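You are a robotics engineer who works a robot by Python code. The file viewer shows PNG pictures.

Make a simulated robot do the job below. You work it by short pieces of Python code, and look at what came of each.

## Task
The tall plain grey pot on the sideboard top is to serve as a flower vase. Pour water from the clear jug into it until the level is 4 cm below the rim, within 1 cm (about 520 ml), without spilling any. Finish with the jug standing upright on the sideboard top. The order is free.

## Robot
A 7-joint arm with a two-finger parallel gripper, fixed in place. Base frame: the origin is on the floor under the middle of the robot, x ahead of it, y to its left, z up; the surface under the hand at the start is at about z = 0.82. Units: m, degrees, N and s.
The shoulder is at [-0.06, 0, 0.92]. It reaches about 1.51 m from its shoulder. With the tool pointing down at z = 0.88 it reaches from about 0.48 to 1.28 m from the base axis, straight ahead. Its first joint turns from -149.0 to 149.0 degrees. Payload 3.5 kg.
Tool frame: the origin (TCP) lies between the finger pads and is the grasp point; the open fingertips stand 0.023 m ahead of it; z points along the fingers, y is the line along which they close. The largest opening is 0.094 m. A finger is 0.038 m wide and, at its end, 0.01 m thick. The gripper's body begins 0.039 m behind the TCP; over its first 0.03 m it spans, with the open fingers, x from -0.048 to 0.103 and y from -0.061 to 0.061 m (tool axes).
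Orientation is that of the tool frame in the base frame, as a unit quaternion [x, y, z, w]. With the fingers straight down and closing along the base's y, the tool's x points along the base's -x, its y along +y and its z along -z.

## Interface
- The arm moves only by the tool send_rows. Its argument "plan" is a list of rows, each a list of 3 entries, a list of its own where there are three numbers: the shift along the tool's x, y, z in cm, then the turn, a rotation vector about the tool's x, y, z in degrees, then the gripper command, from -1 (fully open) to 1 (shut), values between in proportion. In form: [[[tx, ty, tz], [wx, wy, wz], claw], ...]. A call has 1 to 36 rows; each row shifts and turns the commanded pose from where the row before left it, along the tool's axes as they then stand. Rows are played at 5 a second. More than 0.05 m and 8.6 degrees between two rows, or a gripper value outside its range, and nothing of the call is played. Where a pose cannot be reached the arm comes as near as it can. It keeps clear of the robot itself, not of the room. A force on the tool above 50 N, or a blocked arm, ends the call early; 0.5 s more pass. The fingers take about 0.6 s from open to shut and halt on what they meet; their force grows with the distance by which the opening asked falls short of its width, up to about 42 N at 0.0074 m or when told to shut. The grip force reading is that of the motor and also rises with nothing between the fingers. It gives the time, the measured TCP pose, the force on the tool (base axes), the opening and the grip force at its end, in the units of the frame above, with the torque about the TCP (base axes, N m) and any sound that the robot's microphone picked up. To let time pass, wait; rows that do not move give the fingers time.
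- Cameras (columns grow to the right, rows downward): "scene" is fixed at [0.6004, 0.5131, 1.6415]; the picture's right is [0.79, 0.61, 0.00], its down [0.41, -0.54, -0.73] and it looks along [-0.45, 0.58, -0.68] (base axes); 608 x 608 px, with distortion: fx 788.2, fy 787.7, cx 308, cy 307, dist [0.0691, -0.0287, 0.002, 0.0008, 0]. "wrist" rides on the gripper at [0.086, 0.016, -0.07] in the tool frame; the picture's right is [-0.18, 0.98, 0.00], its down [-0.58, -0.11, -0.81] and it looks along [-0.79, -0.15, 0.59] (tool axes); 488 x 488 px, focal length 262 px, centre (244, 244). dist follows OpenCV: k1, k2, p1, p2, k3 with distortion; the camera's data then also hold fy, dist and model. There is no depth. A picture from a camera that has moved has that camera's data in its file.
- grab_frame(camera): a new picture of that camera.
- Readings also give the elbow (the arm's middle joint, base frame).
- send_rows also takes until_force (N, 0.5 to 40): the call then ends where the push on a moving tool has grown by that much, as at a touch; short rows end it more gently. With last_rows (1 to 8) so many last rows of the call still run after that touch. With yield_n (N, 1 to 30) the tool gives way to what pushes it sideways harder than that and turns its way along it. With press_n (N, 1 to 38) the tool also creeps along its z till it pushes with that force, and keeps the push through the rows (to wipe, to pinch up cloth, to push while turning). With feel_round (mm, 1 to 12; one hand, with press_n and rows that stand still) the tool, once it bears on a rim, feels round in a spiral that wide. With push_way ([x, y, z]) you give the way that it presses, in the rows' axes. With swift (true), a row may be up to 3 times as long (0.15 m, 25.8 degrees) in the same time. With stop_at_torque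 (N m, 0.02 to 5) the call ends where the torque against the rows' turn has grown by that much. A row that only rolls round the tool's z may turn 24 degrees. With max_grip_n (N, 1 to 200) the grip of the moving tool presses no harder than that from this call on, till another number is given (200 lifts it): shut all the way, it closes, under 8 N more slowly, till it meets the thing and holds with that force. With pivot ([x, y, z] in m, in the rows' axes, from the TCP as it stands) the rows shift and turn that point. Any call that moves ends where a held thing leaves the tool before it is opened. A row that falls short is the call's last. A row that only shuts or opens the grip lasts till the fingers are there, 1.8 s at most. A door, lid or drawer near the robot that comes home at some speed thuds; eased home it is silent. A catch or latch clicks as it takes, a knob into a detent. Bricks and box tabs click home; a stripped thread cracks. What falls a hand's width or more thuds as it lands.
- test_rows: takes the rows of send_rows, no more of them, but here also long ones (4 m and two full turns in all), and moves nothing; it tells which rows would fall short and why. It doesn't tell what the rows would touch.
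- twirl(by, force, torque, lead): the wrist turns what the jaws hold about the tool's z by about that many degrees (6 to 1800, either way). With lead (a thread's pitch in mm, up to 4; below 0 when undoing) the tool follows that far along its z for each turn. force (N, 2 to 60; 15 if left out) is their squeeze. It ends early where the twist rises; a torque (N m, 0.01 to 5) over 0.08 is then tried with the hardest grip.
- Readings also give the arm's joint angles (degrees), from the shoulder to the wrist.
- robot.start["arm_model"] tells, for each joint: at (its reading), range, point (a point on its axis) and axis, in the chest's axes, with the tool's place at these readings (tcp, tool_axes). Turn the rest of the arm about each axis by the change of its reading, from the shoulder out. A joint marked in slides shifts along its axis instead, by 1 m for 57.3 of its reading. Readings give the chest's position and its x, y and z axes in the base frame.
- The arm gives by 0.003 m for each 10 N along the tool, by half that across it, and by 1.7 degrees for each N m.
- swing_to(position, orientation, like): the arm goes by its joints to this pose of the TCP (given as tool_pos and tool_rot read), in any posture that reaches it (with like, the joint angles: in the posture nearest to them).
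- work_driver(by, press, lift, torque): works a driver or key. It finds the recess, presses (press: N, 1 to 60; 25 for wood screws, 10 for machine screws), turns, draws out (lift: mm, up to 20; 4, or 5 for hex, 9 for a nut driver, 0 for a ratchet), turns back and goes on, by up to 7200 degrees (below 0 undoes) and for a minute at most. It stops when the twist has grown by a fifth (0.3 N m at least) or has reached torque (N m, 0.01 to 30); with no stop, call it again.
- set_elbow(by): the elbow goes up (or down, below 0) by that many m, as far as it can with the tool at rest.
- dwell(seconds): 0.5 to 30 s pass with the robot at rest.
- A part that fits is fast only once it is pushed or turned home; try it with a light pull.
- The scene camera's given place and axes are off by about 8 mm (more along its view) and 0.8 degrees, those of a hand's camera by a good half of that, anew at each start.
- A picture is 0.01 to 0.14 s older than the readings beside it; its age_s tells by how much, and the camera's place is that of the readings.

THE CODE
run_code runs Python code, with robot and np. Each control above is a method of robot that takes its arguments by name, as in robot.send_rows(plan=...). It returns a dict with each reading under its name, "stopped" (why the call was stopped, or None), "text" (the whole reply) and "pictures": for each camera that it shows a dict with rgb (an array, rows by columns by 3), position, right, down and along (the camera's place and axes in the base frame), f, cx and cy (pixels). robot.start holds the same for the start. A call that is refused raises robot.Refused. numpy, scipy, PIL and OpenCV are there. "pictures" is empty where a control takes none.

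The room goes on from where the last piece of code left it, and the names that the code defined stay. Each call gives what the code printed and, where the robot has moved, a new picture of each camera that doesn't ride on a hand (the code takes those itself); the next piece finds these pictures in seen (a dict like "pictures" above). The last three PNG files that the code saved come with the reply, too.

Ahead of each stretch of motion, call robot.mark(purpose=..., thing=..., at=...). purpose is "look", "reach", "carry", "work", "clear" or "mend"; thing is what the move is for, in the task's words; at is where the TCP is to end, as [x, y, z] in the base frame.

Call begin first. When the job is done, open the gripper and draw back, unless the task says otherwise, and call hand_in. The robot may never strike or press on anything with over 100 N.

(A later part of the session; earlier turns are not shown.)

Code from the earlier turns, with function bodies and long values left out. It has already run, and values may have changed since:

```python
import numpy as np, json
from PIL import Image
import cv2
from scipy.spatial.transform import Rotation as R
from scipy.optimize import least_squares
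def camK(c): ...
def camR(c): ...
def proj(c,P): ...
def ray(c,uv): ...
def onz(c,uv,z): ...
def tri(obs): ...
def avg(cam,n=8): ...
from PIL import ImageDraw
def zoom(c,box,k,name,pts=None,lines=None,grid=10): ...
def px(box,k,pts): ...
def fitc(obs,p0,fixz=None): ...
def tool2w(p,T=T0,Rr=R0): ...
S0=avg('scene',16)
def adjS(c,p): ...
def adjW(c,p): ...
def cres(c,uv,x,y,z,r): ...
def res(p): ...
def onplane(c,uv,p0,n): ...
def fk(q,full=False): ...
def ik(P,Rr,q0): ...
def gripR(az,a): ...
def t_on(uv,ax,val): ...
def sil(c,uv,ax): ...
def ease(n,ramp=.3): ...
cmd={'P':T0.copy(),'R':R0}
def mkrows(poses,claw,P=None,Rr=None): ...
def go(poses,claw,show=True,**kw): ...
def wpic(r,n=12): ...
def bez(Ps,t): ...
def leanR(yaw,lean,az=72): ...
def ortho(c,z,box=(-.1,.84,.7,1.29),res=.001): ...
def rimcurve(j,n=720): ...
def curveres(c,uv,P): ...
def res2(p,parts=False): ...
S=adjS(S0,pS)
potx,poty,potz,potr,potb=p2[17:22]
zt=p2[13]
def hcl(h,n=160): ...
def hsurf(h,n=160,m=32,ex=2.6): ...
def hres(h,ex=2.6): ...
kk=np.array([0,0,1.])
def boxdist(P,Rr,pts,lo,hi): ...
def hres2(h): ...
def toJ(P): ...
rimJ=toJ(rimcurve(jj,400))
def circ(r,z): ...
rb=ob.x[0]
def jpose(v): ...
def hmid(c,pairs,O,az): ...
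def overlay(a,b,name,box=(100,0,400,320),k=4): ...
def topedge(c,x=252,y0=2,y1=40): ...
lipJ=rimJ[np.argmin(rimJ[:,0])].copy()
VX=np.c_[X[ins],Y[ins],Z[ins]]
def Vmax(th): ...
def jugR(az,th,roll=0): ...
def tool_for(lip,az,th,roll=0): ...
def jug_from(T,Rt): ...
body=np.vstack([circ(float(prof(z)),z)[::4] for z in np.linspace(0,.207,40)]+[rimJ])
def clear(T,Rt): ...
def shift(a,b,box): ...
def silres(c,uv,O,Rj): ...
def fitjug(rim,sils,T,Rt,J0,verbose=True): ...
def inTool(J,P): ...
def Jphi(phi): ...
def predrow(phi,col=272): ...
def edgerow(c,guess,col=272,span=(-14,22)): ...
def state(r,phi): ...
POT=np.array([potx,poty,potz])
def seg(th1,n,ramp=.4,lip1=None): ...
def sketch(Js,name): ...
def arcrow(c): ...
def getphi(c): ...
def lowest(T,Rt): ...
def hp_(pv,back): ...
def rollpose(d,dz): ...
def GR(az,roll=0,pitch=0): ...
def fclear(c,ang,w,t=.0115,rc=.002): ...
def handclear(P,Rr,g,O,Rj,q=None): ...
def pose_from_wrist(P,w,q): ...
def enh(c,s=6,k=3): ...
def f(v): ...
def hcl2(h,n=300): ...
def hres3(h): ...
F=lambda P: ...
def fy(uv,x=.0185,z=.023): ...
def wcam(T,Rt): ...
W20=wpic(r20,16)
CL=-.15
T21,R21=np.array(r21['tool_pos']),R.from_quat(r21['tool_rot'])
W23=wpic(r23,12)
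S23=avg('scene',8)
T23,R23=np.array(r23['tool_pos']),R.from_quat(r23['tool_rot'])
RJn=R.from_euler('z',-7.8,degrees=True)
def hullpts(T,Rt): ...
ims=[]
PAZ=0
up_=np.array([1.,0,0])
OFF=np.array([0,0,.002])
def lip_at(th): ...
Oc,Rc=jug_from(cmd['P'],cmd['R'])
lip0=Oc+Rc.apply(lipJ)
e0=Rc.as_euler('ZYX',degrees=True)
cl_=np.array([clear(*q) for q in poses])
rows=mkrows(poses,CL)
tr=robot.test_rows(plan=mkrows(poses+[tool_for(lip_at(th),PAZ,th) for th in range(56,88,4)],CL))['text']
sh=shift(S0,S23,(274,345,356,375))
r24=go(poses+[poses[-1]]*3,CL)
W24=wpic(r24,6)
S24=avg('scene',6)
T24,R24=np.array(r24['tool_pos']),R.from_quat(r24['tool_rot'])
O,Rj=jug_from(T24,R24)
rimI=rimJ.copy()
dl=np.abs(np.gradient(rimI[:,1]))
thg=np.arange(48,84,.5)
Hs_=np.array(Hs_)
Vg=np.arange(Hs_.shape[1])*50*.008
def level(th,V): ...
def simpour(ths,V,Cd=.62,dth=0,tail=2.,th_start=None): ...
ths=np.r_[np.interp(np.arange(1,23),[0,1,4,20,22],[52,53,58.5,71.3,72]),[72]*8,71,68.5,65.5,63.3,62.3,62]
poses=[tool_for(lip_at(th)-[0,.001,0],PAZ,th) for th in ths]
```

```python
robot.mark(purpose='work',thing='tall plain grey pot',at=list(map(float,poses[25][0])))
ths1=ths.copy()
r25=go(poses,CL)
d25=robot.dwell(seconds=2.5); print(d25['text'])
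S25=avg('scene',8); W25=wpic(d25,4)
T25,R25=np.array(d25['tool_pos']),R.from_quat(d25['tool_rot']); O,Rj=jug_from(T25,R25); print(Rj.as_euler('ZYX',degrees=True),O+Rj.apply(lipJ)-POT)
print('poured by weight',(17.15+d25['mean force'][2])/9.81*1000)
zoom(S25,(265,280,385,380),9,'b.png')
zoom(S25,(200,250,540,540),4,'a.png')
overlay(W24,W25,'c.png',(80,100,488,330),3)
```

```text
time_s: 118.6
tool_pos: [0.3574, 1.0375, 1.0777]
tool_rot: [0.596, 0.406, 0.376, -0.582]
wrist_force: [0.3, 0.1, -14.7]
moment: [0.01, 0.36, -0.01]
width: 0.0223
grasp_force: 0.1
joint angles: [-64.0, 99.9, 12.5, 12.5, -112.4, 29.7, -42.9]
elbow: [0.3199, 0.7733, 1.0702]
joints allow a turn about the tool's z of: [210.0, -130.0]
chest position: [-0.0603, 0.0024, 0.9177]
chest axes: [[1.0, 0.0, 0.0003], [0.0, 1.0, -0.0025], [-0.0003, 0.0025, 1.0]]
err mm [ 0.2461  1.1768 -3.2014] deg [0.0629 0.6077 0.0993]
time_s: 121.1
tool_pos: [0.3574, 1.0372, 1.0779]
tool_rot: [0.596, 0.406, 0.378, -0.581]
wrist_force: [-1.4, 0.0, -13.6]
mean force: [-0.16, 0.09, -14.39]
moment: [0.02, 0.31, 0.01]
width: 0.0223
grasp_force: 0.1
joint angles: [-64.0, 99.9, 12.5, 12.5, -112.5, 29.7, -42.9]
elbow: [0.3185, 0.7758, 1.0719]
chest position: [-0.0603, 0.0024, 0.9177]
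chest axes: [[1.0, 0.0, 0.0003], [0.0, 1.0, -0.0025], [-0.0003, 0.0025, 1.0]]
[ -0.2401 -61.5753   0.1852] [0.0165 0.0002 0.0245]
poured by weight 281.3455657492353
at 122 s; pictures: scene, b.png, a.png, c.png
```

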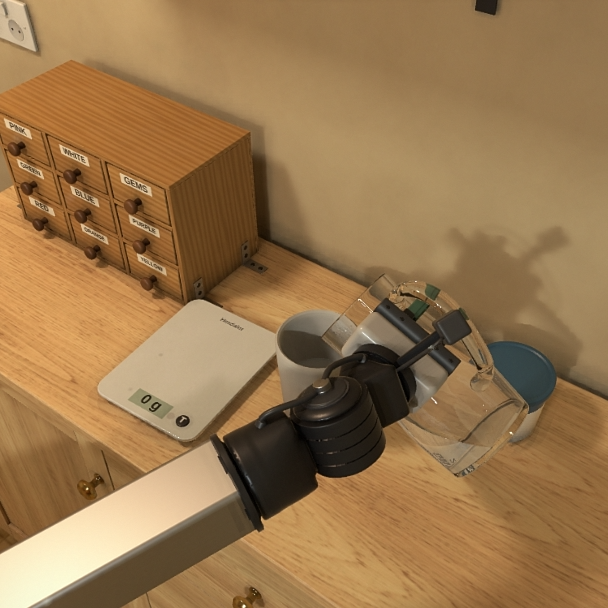

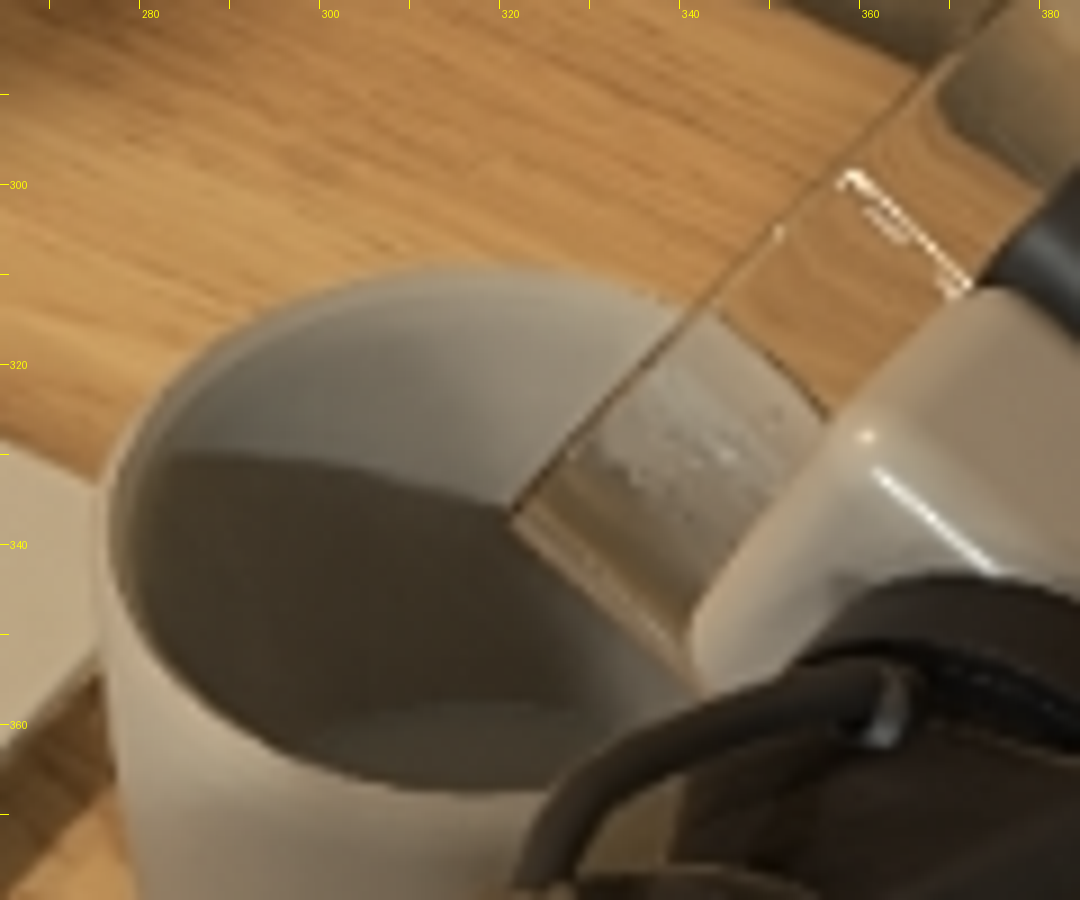

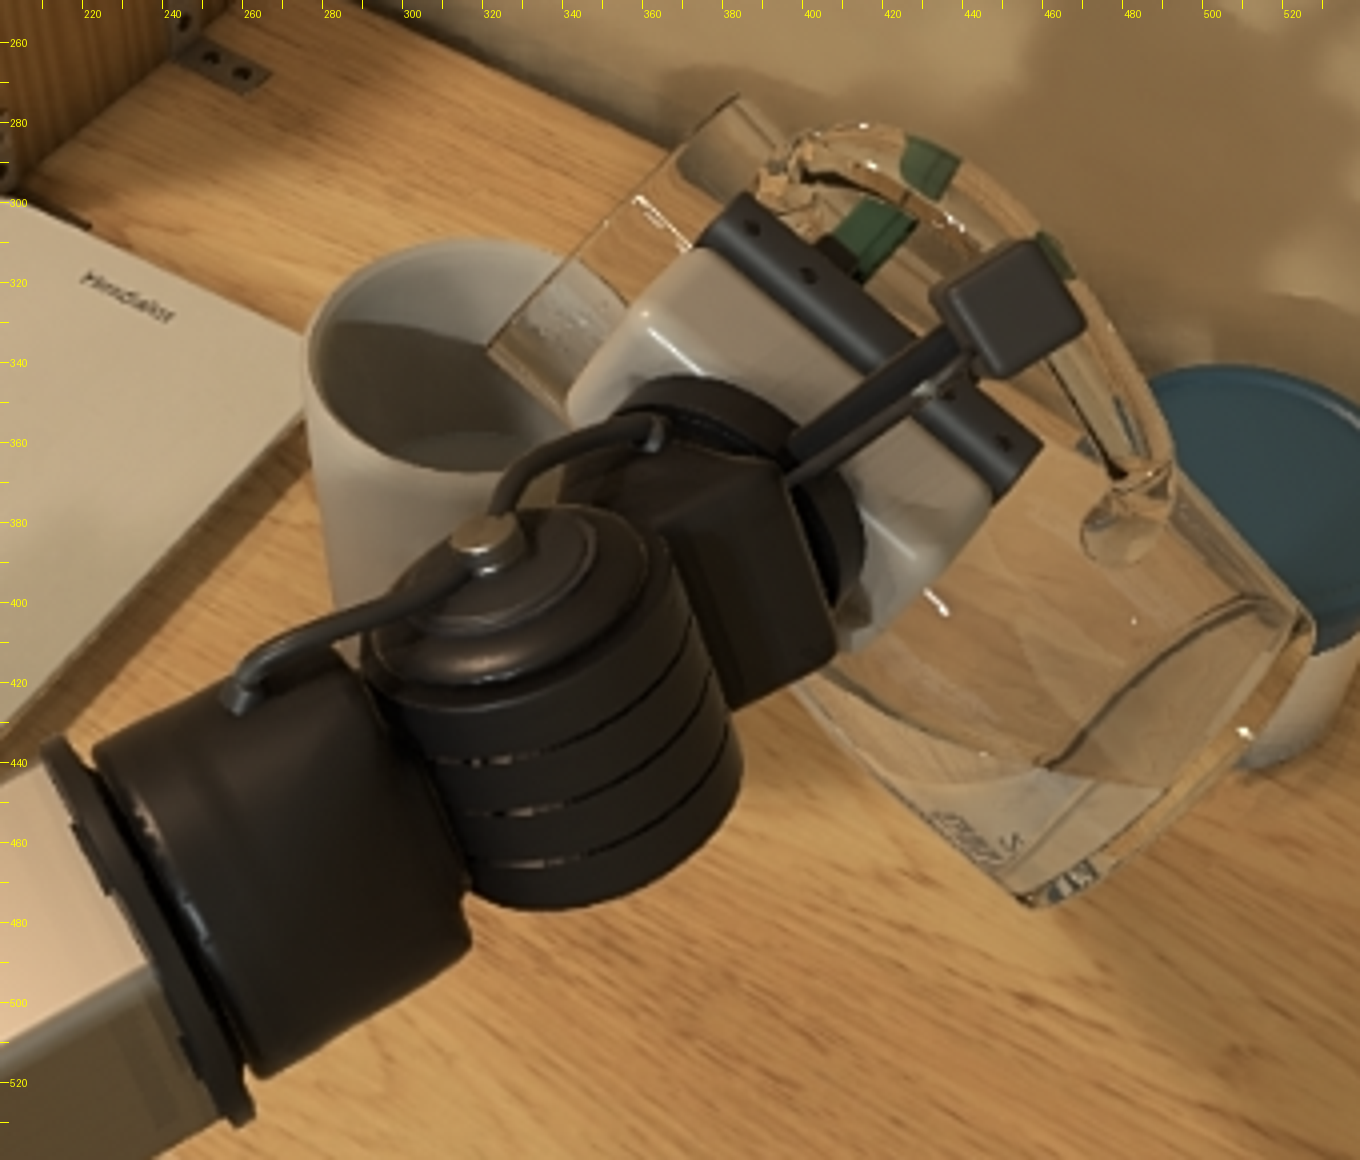

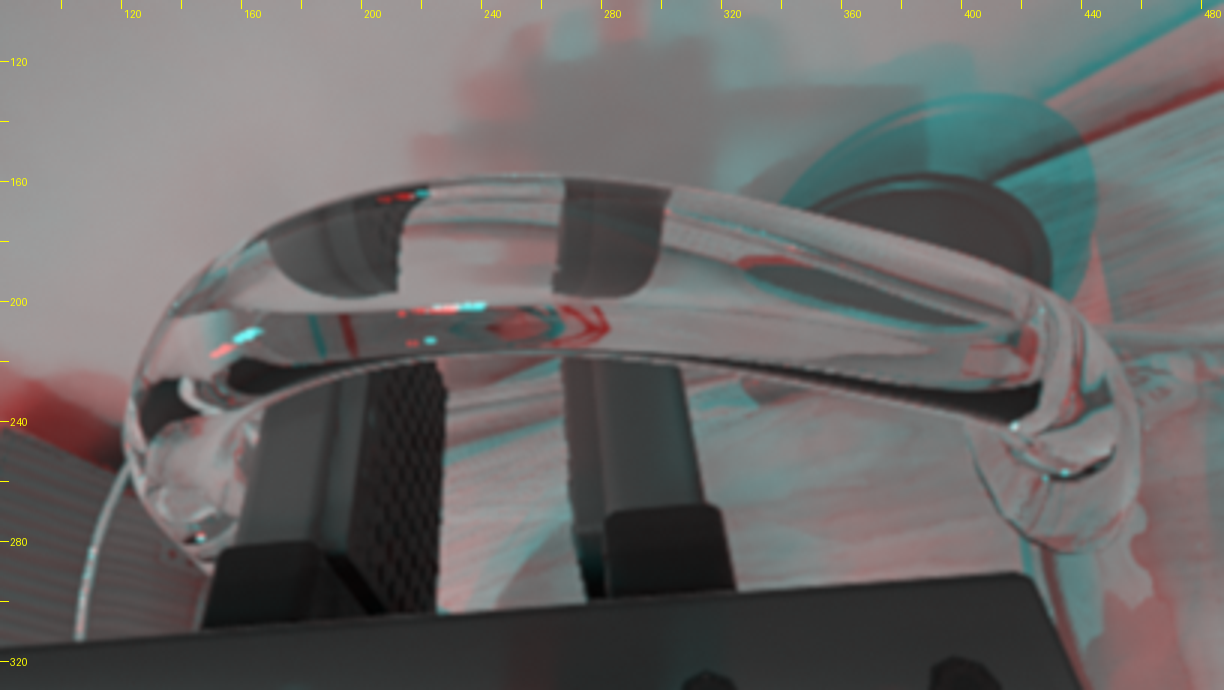

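```python
o1=sil(S,px((260,295),8,[(128,400),(138,500),(152,600),(168,700),(182,800),(195,900),(208,990)]),[potx,poty]); o2=sil(S,px((260,295),8,[(803,400),(792,500),(780,600),(765,750),(752,870),(742,960)]),[potx,poty]); print(o1.T); print(o2.T)
def rin(z): return np.interp(z,[.833,.85,.90,.93,.955,.97],[.039,.0405,.0432,.0445,.0455,.0468])
def potlevel(uv):
    out=[]
    for v in ray(S,uv):
        t=np.linspace(.9,1.2,3001); P=S['position']+t[:,None]*v; d=np.hypot(P[:,0]-potx,P[:,1]-poty)-rin(P[:,2]); i=np.where((d[:-1]<0)&(d[1:]>=0))[0][-1]; out.append(potz-P[i,2])
    return np.array(out)
def potvol(dep): z=np.linspace(.833,potz-dep,200); return np.trapezoid(np.pi*rin(z)**2,z)*1e6
print(np.round(S25['rgb'][350:364,314:322].astype(float).mean((1,2)),1))
dep=potlevel(np.vstack([[318,357.2],px((265,280),9,[(370,722),(570,712)])])); print('depth',dep,potvol(dep.mean()),'vol at 3,4,5cm',potvol(.03),potvol(.04),potvol(.05))
from scipy.optimize import brentq
def simf(ths,V,Cd,dth,th_start=None):
    ths=np.r_[ths[0] if th_start is None else th_start,ths]; tt=np.arange(len(ths))*.2; V1=V; thf=ths[0]
    for t in np.arange(0,tt[-1]+1,.02):
        thf+=(np.interp(t,tt,ths)-thf)*.02/.15; th=thf+dth; t_=np.radians(th); h=np.maximum(0,level(th,V1)-rimI@np.array([np.sin(t_),0,np.cos(t_)]))
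        V1-=Cd*2/3*np.sqrt(2*9.81)*(h**1.5*dl).sum()*1e6*.02
    return V-V1
fits=[]
for dth in (-4,-3,-2,-1,0,1):
    Cd=brentq(lambda c:simf(ths1-.45,885,c,dth)-281,.1,8); fits.append((Cd,dth))
print(np.round(fits,2))
for top in (75,76,77):
  for hold in (8,12):
    ths2=np.r_[np.interp(np.arange(1,15),[0,1,5,12,14],[62,63,69.5,top-.7,top]),[top]*hold,top-1,top-3.5,top-6.5,top-8.7,top-9.7,top-10]
    print(top,hold,[round(281+simf(ths2-.5,885-281,c,d_,61.5)) for c,d_ in fits],simpour(ths2-.5,604,*fits[3]))
```

```text
[[0.0512 0.0506 0.0492 0.0476 0.0461 0.0448 0.0434]
 [0.9621 0.9401 0.9172 0.8935 0.8691 0.8439 0.8205]]
[[0.05   0.0491 0.048  0.0468 0.0456 0.0446]
 [0.9618 0.9397 0.9169 0.8814 0.8517 0.8286]]
[45.5 44.9 44.6 43.5 43.5 43.4 43.6 43.8 52.8 53.8 55.2 56.4 56.7 57. ]
depth [0.0806 0.0818 0.0812] 295.7726478787733 vol at 3,4,5cm 604.7780921833603 541.985307913929 480.35564824986227
[[ 2.27 -4.  ]
 [ 1.24 -3.  ]
 [ 0.8  -2.  ]
 [ 0.56 -1.  ]
 [ 0.41  0.  ]
 [ 0.31  1.  ]]
75 8 [404, 412, 419, 426, 431, 436] (145, 61)
75 12 [416, 427, 437, 445, 453, 459] (164, 61)
76 8 [440, 445, 449, 454, 458, 461] (173, 74)
76 12 [452, 461, 469, 475, 481, 486] (194, 74)
77 8 [475, 478, 480, 483, 485, 486] (202, 89)
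77 12 [488, 495, 501, 506, 510, 513] (225, 89)
at 122 s; pictures: none, as the robot has not moved
```

```python
top=77.5; ths2=np.r_[np.interp(np.arange(1,16),[0,1,5,13,15],[62,63,69.5,top-.7,top]),[top]*12,top-1,top-3.5,top-6.5,top-8.7,top-9.7,top-10]
print([round(281+simf(ths2-.5,885-281,c,d_,61.5)) for c,d_ in fits])
poses=[tool_for(lip_at(th)-[0,.001,0],PAZ,th) for th in ths2]; tr=robot.test_rows(plan=mkrows(poses,CL))['text']; cl_=np.array([clear(*q) for q in poses]).min(0); print(tr,cl_)
assert 'every row' in tr and cl_.min()>.015 and shift(S0,S25,(274,320,305,365))[:2]==(0,0)
robot.mark(purpose='work',thing='tall plain grey pot',at=list(map(float,poses[20][0])))
r26=go(poses,CL)
d26=robot.dwell(seconds=2.5); print(d26['text'])
S26=avg('scene',8); W26=wpic(d26,4)
print('poured by weight',(17.15+d26['mean force'][2])/9.81*1000)
zoom(S26,(265,280,385,380),9,'b.png')
zoom(S26,(265,280,385,380),9,'c.png',lines=[proj(S,POT+circ(float(rin(potz-d_)),-d_)) for d_ in (.03,.04,.05)])
zoom(S26,(200,250,540,540),4,'a.png')
```

```text
[506, 513, 519, 524, 527, 530]
every row is in reach [0.022 0.049 0.086]
time_s: 130.4
tool_pos: [0.3485, 1.0358, 1.0887]
tool_rot: [0.579, 0.432, 0.404, -0.561]
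wrist_force: [-0.3, 0.5, -12.3]
moment: [0.01, 0.39, 0.02]
width: 0.0223
grasp_force: 0.0
joint angles: [-64.5, 100.6, 12.4, 12.4, -114.6, 29.4, -46.1]
elbow: [0.3095, 0.7727, 1.0817]
joints allow a turn about the tool's z of: [220.0, -120.0]
chest position: [-0.0603, 0.0023, 0.9177]
chest axes: [[1.0, 0.0, 0.0003], [0.0, 1.0, -0.0024], [-0.0003, 0.0024, 1.0]]
err mm [ 0.4462 -0.5232 -1.8567] deg [-0.0537  0.7499 -0.1068]
time_s: 132.9
tool_pos: [0.3484, 1.0361, 1.0887]
tool_rot: [0.578, 0.433, 0.404, -0.561]
wrist_force: [-0.2, -0.7, -12.5]
mean force: [0.07, -0.01, -12.51]
moment: [0.03, 0.36, 0.01]
width: 0.0223
grasp_force: 0.1
joint angles: [-64.5, 100.6, 12.4, 12.4, -114.6, 29.4, -46.1]
elbow: [0.3095, 0.7727, 1.0817]
chest position: [-0.0603, 0.0023, 0.9177]
chest axes: [[1.0, 0.0, 0.0003], [0.0, 1.0, -0.0024], [-0.0003, 0.0024, 1.0]]
poured by weight 472.98674821610587
at 133 s; pictures: scene, b.png, c.png, a.png
```

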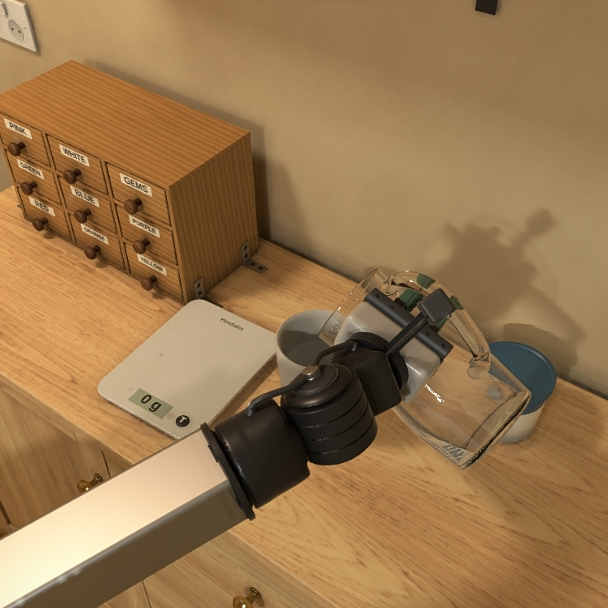

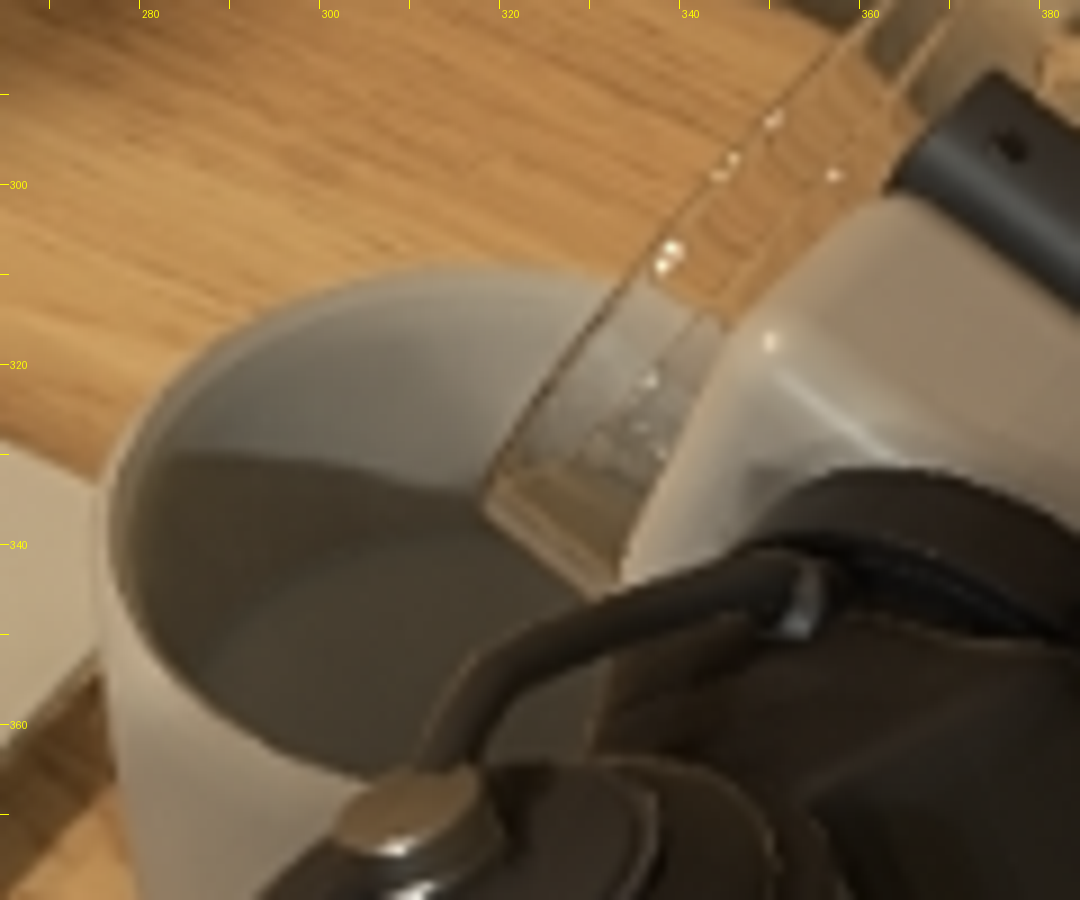

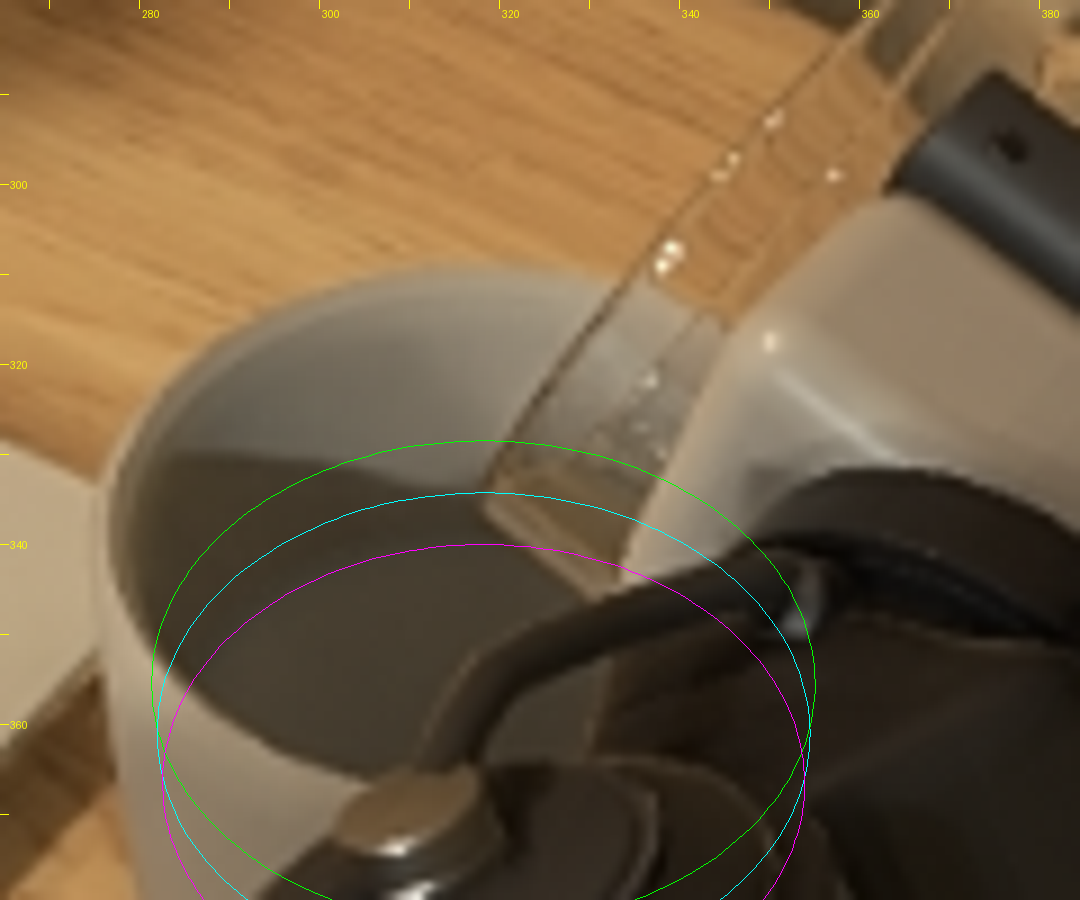

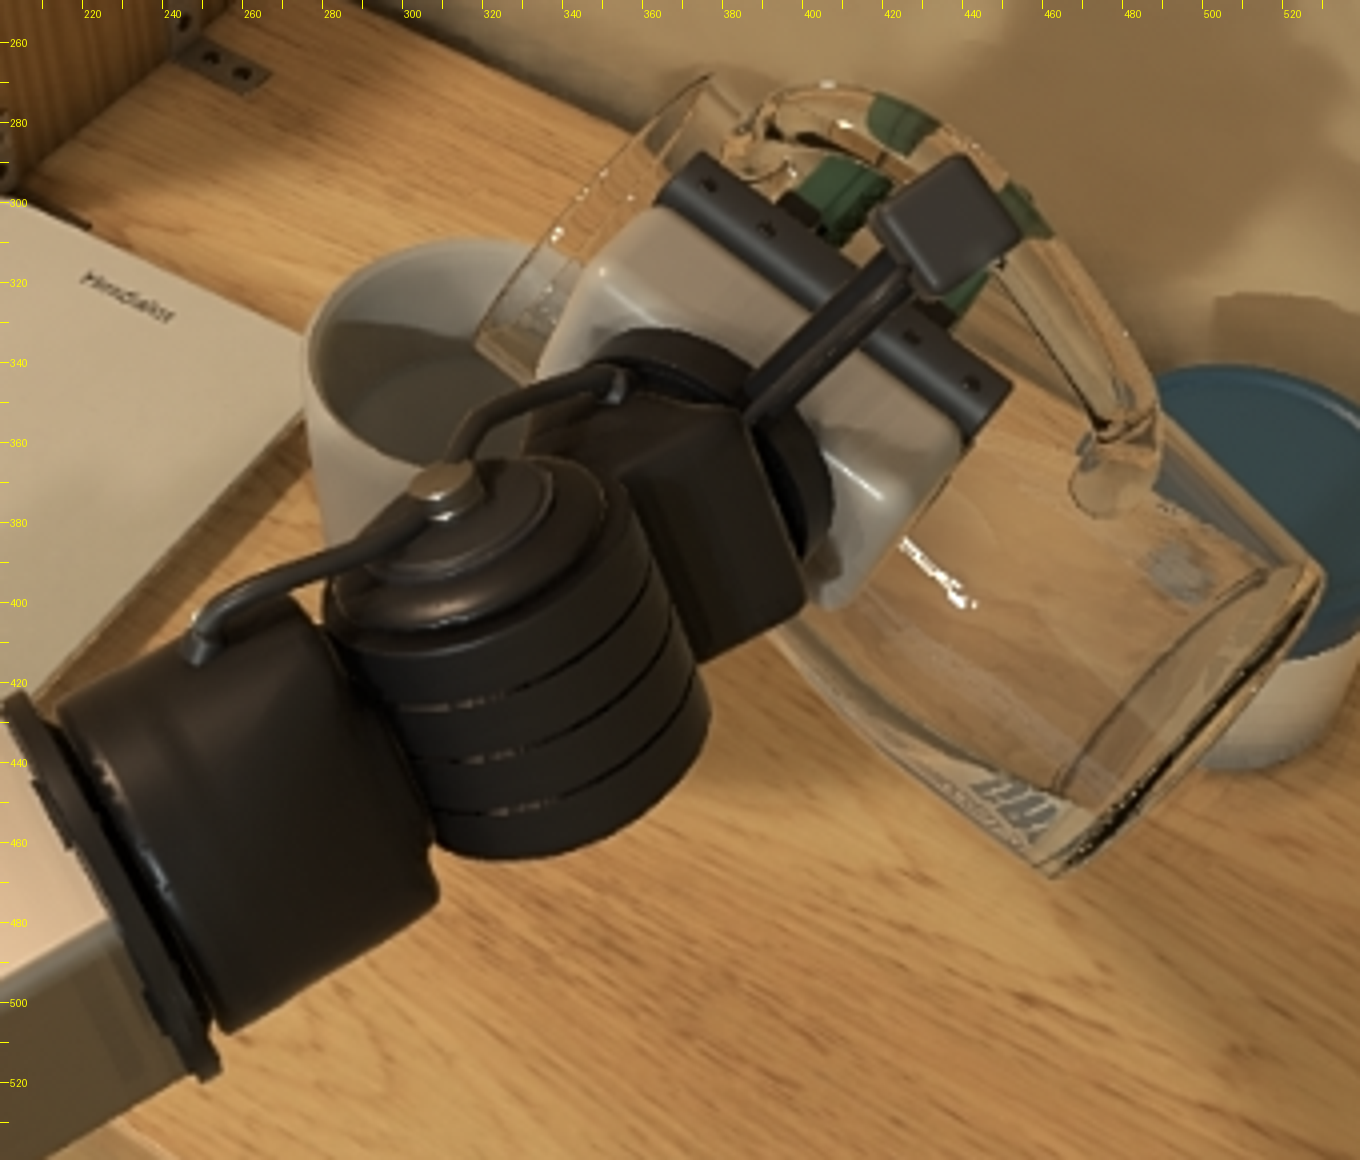

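```python
print(np.round(S26['rgb'][334:344,312:318].astype(float).mean((1,2)),1))
dep=potlevel(px((265,280),9,[(450,533),(330,562),(230,630)])); print(dep,potvol(dep.mean())*.96)
fits2=[]
for Cd in (.3,.45,.62,1,2):
    o=least_squares(lambda v:[simf(ths1-.5,v[0],Cd,v[1])-283,simf(ths2-.75,v[0]-283,Cd,v[1],61.5)-193],[800,0],x_scale=[30,1],diff_step=.01,bounds=([600,-5],[1100,5]),max_nfev=12)
    fits2.append((Cd,*o.x)); print(Cd,o.x,o.fun)
def mk(top,hold): return np.r_[np.interp(np.arange(1,9),[0,1,6,8],[67.5,68.7,top-1.2,top]),[top]*hold,top-1,top-3.5,top-6.5,top-8.7,top-9.7,top-10]
for top in (77.5,78.5,79,79.5,80):
    print(top,[round(simf(mk(top,6)-.8,V_-476,c,d_,66.8)) for c,V_,d_ in fits2])
```

```text
[71.3 58.1 54.7 53.8 53.1 55.2 57.8 59.1 59.2 60.2]
[0.0475 0.0477 0.0488] 472.91768992589374
0.3 [715.9297   5.    ] [-18.5213  18.4718]
0.45 [667.1696   5.    ] [-11.6092  11.6238]
0.62 [802.1081   0.3714] [-17.6011  18.6921]
1 [627.7683   4.1977] [0. 0.]
2 [683.2217   1.4515] [ 0.0001 -0.0001]
77.5 [45, 32, 36, 14, 9]
78.5 [60, 47, 54, 29, 27]
79 [67, 56, 64, 37, 37]
79.5 [76, 64, 74, 46, 48]
80 [84, 73, 85, 56, 60]
at 133 s; pictures: none, as the robot has not moved
```

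```python
ths3=mk(79.2,6)
poses=[tool_for(lip_at(th),PAZ,th) for th in ths3]; tr=robot.test_rows(plan=mkrows(poses,CL))['text']; cl_=np.array([clear(*q) for q in poses]).min(0); print(tr,cl_)
assert 'every row' in tr and cl_.min()>.015 and shift(S0,S26,(272,306,300,335))[:2]==(0,0)
robot.mark(purpose='work',thing='tall plain grey pot',at=list(map(float,poses[10][0])))
r27=go(poses,CL)
d27=robot.dwell(seconds=2); print(d27['text'])
S27=avg('scene',8)
print('poured by weight',(17.15+d27['mean force'][2])/9.81*1000)
zoom(S27,(265,280,385,380),9,'b.png')
zoom(S27,(265,280,385,380),9,'c.png',lines=[proj(S,POT+circ(float(rin(potz-d_)),-d_)) for d_ in (.03,.04,.05)])
```

```text
every row is in reach [0.021 0.058 0.103]
Traceback (most recent call last):
  File "code62", line 4, in <module>
    assert 'every row' in tr and cl_.min()>.015 and shift(S0,S26,(272,306,300,335))[:2]==(0,0)
           ^^^^^^^^^^^^^^^^^^^^^^^^^^^^^^^^^^^^^^^^^^^^^^^^^^^^^^^^^^^^^^^^^^^^^^^^^^^^^^^^^^^
AssertionError
at 135 s; pictures: scene
```

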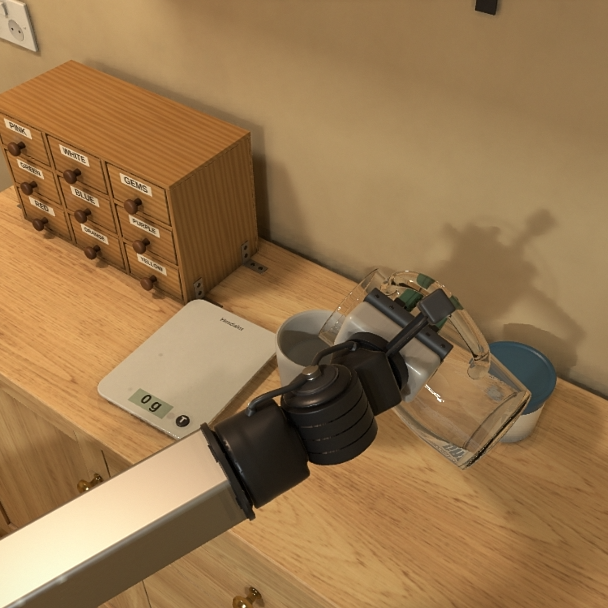

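```python
Sn=avg('scene',6)
for b in ((272,306,300,335),(274,320,305,365),(272,335,295,385)): print(b,shift(S0,S26,b),shift(S0,Sn,b),shift(S25,Sn,b))
overlay(S0,Sn,'a.png',(265,295,345,395),9)
```

```text
(272, 306, 300, 335) (np.int64(1), np.int64(0), 0.76) (np.int64(1), np.int64(0), 0.76) (np.int64(0), np.int64(0), 1.0)
(274, 320, 305, 365) (np.int64(0), np.int64(0), 0.86) (np.int64(0), np.int64(0), 0.86) (np.int64(0), np.int64(0), 0.98)
(272, 335, 295, 385) (np.int64(0), np.int64(0), 0.85) (np.int64(0), np.int64(0), 0.85) (np.int64(0), np.int64(0), 0.92)
at 137 s; pictures: a.png
```

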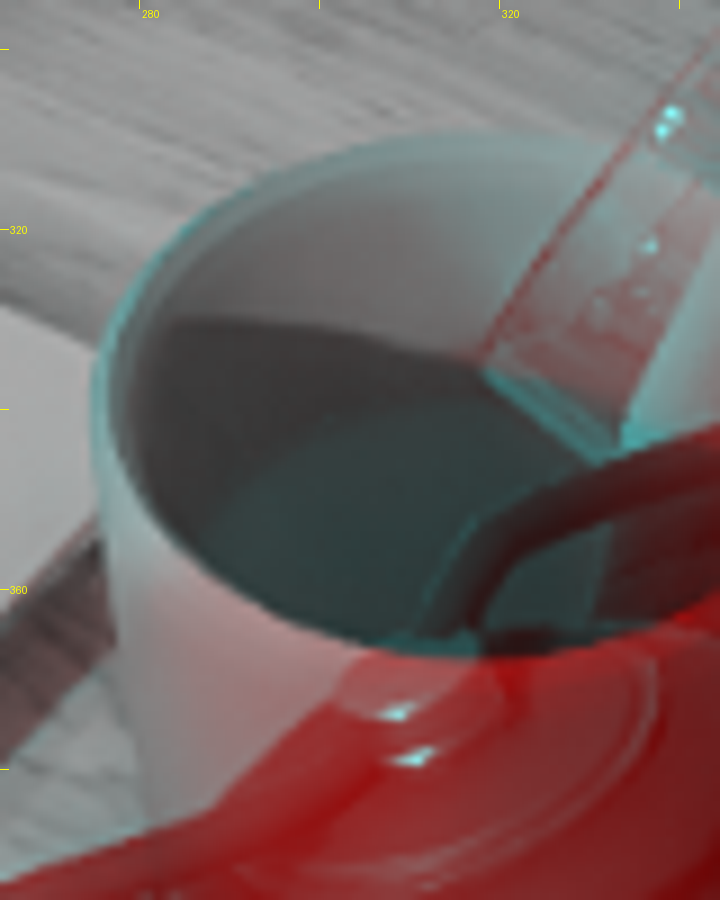

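```python
robot.mark(purpose='work',thing='tall plain grey pot',at=list(map(float,poses[10][0])))
r27=go(poses,CL)
d27=robot.dwell(seconds=2); print(d27['text'])
S27=avg('scene',8)
print('poured by weight',(17.15+d27['mean force'][2])/9.81*1000)
zoom(S27,(265,280,385,380),9,'b.png')
zoom(S27,(265,280,385,380),9,'c.png',lines=[proj(S,POT+circ(float(rin(potz-d_)),-d_)) for d_ in (.03,.04,.05)])
```

```text
time_s: 141.7
tool_pos: [0.3458, 1.038, 1.0894]
tool_rot: [0.571, 0.441, 0.412, -0.556]
wrist_force: [0.1, 0.0, -11.8]
moment: [0.02, 0.39, 0.03]
width: 0.0224
grasp_force: 0.1
joint angles: [-64.7, 100.7, 12.4, 12.4, -115.1, 29.2, -47.2]
elbow: [0.3087, 0.7726, 1.082]
joints allow a turn about the tool's z of: [220.0, -120.0]
chest position: [-0.0603, 0.0023, 0.9177]
chest axes: [[1.0, 0.0, 0.0003], [0.0, 1.0, -0.0024], [-0.0003, 0.0024, 1.0]]
err mm [ 0.7802  0.6768 -3.9675] deg [0.1062 0.7219 0.1426]
time_s: 143.7
tool_pos: [0.3456, 1.038, 1.0894]
tool_rot: [0.572, 0.441, 0.413, -0.555]
wrist_force: [0.6, -0.6, -11.8]
mean force: [0.13, 0.12, -11.89]
moment: [-0.01, 0.43, 0.0]
width: 0.0224
grasp_force: 0.1
joint angles: [-64.7, 100.7, 12.4, 12.4, -115.2, 29.1, -47.2]
elbow: [0.3057, 0.7744, 1.083]
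chest position: [-0.0603, 0.0022, 0.9177]
chest axes: [[1.0, 0.0, 0.0003], [0.0, 1.0, -0.0023], [-0.0003, 0.0023, 1.0]]
poured by weight 536.1875637104993
at 144 s; pictures: scene, b.png, c.png
```

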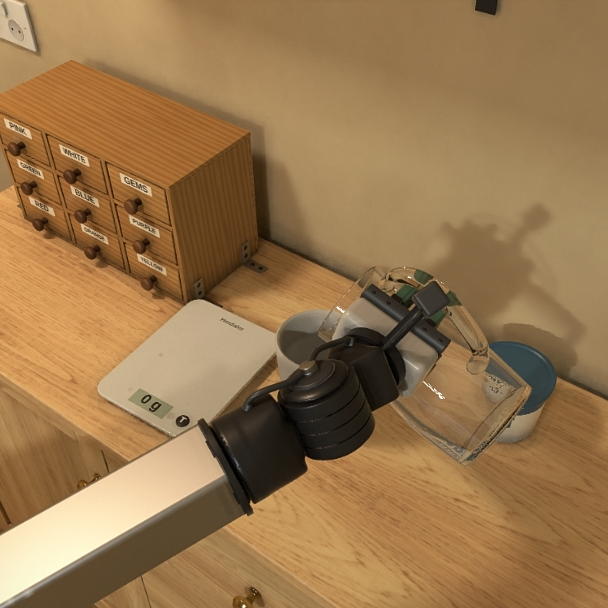

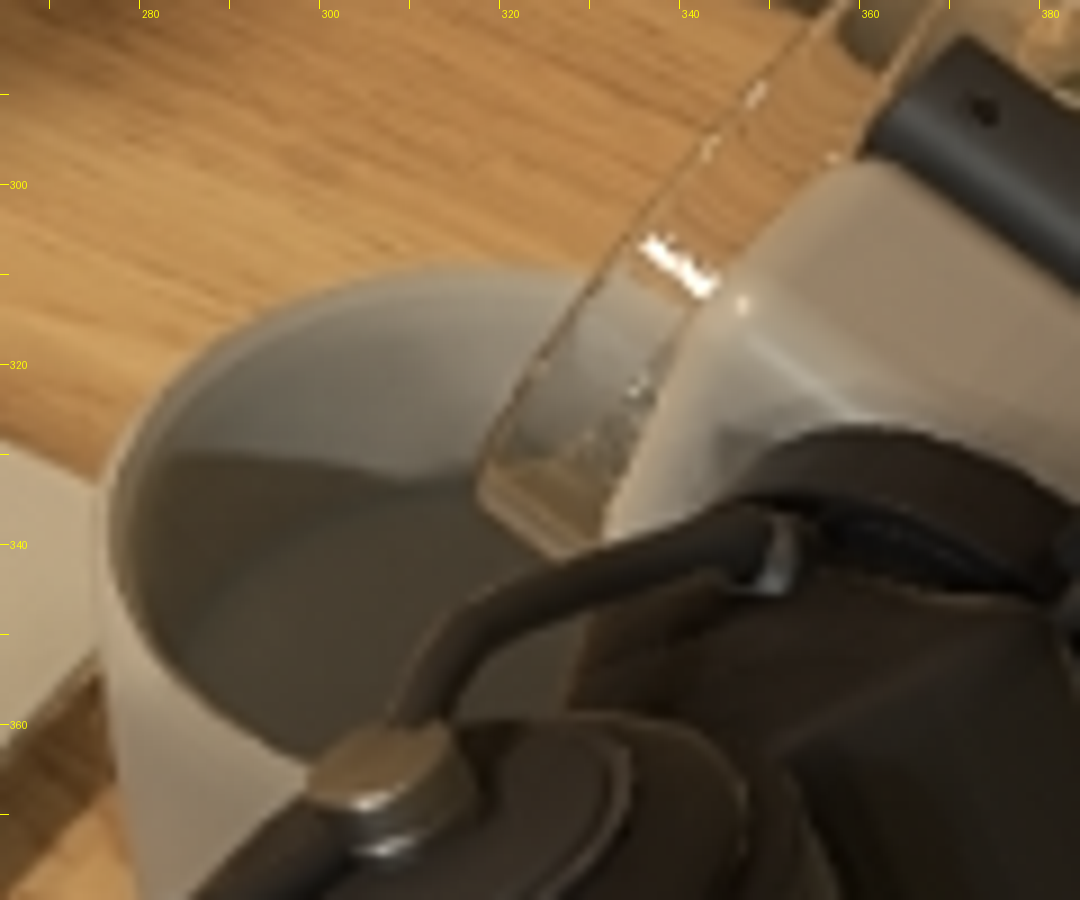

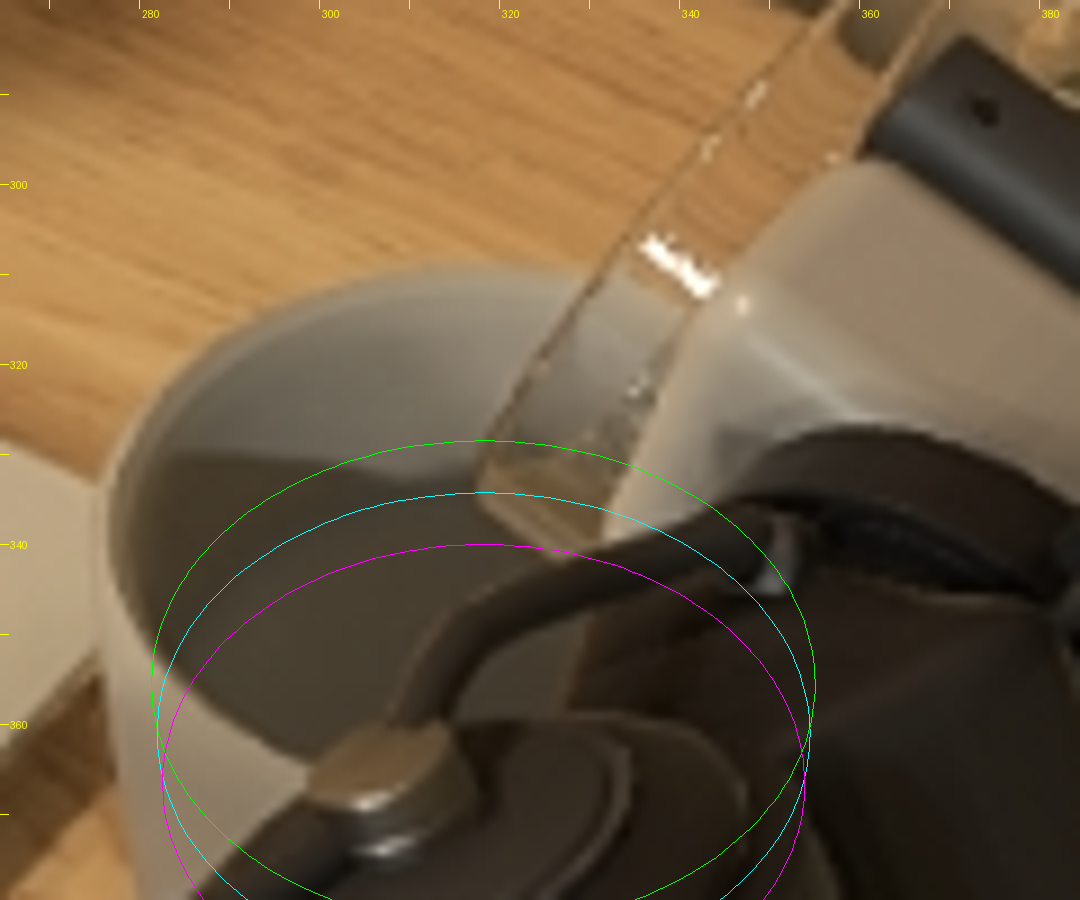

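```python
Oc,Rc=jug_from(cmd['P'],cmd['R']); lip0=Oc+Rc.apply(lipJ); e0=Rc.as_euler('ZYX',degrees=True); th_0=-e0[1]
Oend=np.array([.380,.972,zt+.008]); the=-1.0; lip1=Oend+jugR(0,the).apply(lipJ)
poses=[]
for t in ease(25,.3):
    lip=bez([lip0,lip0+[.012,0,.05],lip1+[-.012,.012,.04],lip1],t)
    poses.append(tool_for(lip,0,th_0+(the-th_0)*min(1,t/.97)))
cl_=np.array([clear(*q) for q in poses]); print(cl_.T)
down=[(poses[-1][0]-kk*.001*(i+1),poses[-1][1]) for i in range(11)]
rows=mkrows(poses+down,CL); tr=robot.test_rows(plan=rows)['text']; print(tr,max(np.linalg.norm(r[1]) for r in rows)); assert 'every row' in tr and cl_[:,:2].min()>.015 and cl_[:,2].min()>.006
robot.mark(purpose='carry',thing='clear jug',at=list(map(float,down[6][0])))
r28=go(poses,CL)
O,Rj=jug_from(np.array(r28['tool_pos']),R.from_quat(r28['tool_rot'])); print(O,Rj.as_euler('ZYX',degrees=True))
if r28['stopped'] is None:
    r29=go(down,CL,until_force=7)
    O,Rj=jug_from(np.array(r29['tool_pos']),R.from_quat(r29['tool_rot'])); print(O,Rj.as_euler('ZYX',degrees=True))
```

```text
[[0.024 0.026 0.028 0.031 0.034 0.039 0.044 0.049 0.053 0.058 0.062 0.065 0.069 0.071 0.074 0.075 0.076 0.077 0.077 0.074 0.07  0.067 0.068 0.068
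  0.068]
 [0.059 0.059 0.058 0.056 0.055 0.053 0.052 0.052 0.053 0.054 0.057 0.059 0.063 0.066 0.07  0.074 0.078 0.082 0.085 0.089 0.092 0.093 0.094 0.094
  0.094]
 [0.104 0.103 0.101 0.098 0.095 0.09  0.085 0.08  0.075 0.07  0.065 0.06  0.055 0.05  0.045 0.04  0.035 0.03  0.025 0.02  0.016 0.011 0.008 0.007
  0.007]]
every row is in reach 3.9440524167882387
time_s: 151.1
tool_pos: [0.4542, 0.9734, 0.9646]
tool_rot: [-0.704, -0.054, -0.021, 0.707]
wrist_force: [0.0, -0.2, -11.5]
moment: [0.03, -0.72, 0.0]
width: 0.0224
grasp_force: 0.0
joint angles: [-56.9, 92.8, 11.9, 11.9, -93.5, 35.9, -1.6]
elbow: [0.4087, 0.7155, 0.9601]
joints allow a turn about the tool's z of: [170.0, -170.0]
chest position: [-0.0602, 0.0021, 0.9177]
chest axes: [[1.0, 0.0, 0.0002], [0.0, 1.0, -0.0022], [-0.0002, 0.0022, 1.0]]
err mm [ 0.4766 -0.1972 -2.7831] deg [ 0.1023 -1.3225 -0.004 ]
[0.3836 0.9721 0.8272] [-0.0034 -0.3225  0.1023]
time_s: 153.7
tool_pos: [0.4543, 0.9739, 0.9609]
tool_rot: [-0.705, -0.052, -0.017, 0.707]
wrist_force: [0.1, 0.0, -1.7]
moment: [-0.02, -0.47, 0.14]
width: 0.0223
grasp_force: 0.1
joint angles: [-56.9, 92.6, 12.0, 12.0, -93.4, 35.9, -1.3]
elbow: [0.4061, 0.7168, 0.9565]
joints allow a turn about the tool's z of: [170.0, -170.0]
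chest position: [-0.0605, 0.0013, 0.9191]
chest axes: [[1.0, 0.0, 0.0004], [0.0, 1.0, -0.0017], [-0.0004, 0.0017, 1.0]]
stopped in row 10: the force on the tool changed by as much as was asked; the commanded pose now lies on the row's line, as far along as the tool got
err mm [0.5766 0.3028 4.5169] deg [ 0.0031 -0.8349  0.1534]
[0.3826 0.9721 0.8241] [0.1534 0.1651 0.0019]
at 154 s; pictures: scene
```

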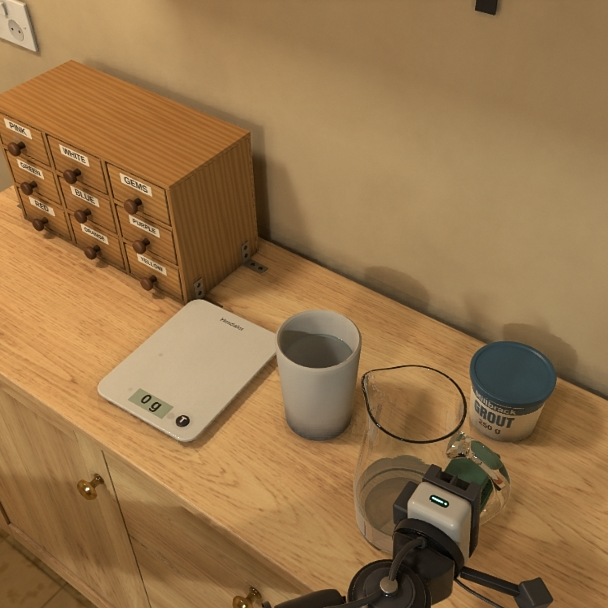

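```python
Pn,Rn=cmd['P'].copy(),cmd['R']; Pc=Pn+np.array([.0022,0,.0008])
poses=[(Pn,Rn),(Pn,Rn),(Pn+(Pc-Pn)*.5,Rn),(Pc,Rn)]
robot.mark(purpose='clear',thing='clear jug',at=list(map(float,Pc)))
r30=go(poses,[.75,1,1,1])
W30=wpic(r30,8); S30=avg('scene',6)
overlay(W20,W30,'a.png',(80,100,488,330),3)
zoom(S30,(335,345,545,570),5,'b.png')
```

```text
time_s: 155.1
tool_pos: [0.4548, 0.9753, 0.9605]
tool_rot: [-0.704, -0.047, -0.013, 0.708]
wrist_force: [-0.6, -0.3, 0.2]
moment: [0.02, 0.03, -0.03]
width: 0.0
grasp_force: 30.0
joint angles: [-56.8, 92.6, 12.0, 12.0, -93.2, 36.0, -0.8]
elbow: [0.4056, 0.7189, 0.9583]
joints allow a turn about the tool's z of: [170.0, -170.0]
chest position: [-0.0605, 0.0013, 0.9191]
chest axes: [[1.0, 0.0001, 0.0004], [-0.0001, 1.0, -0.0016], [-0.0004, 0.0016, 1.0]]
err mm [-1.7  1.4 -1.2] deg [ 0.1478  0.7326 -0.072 ]
at 155 s; pictures: scene, a.png, b.png
```

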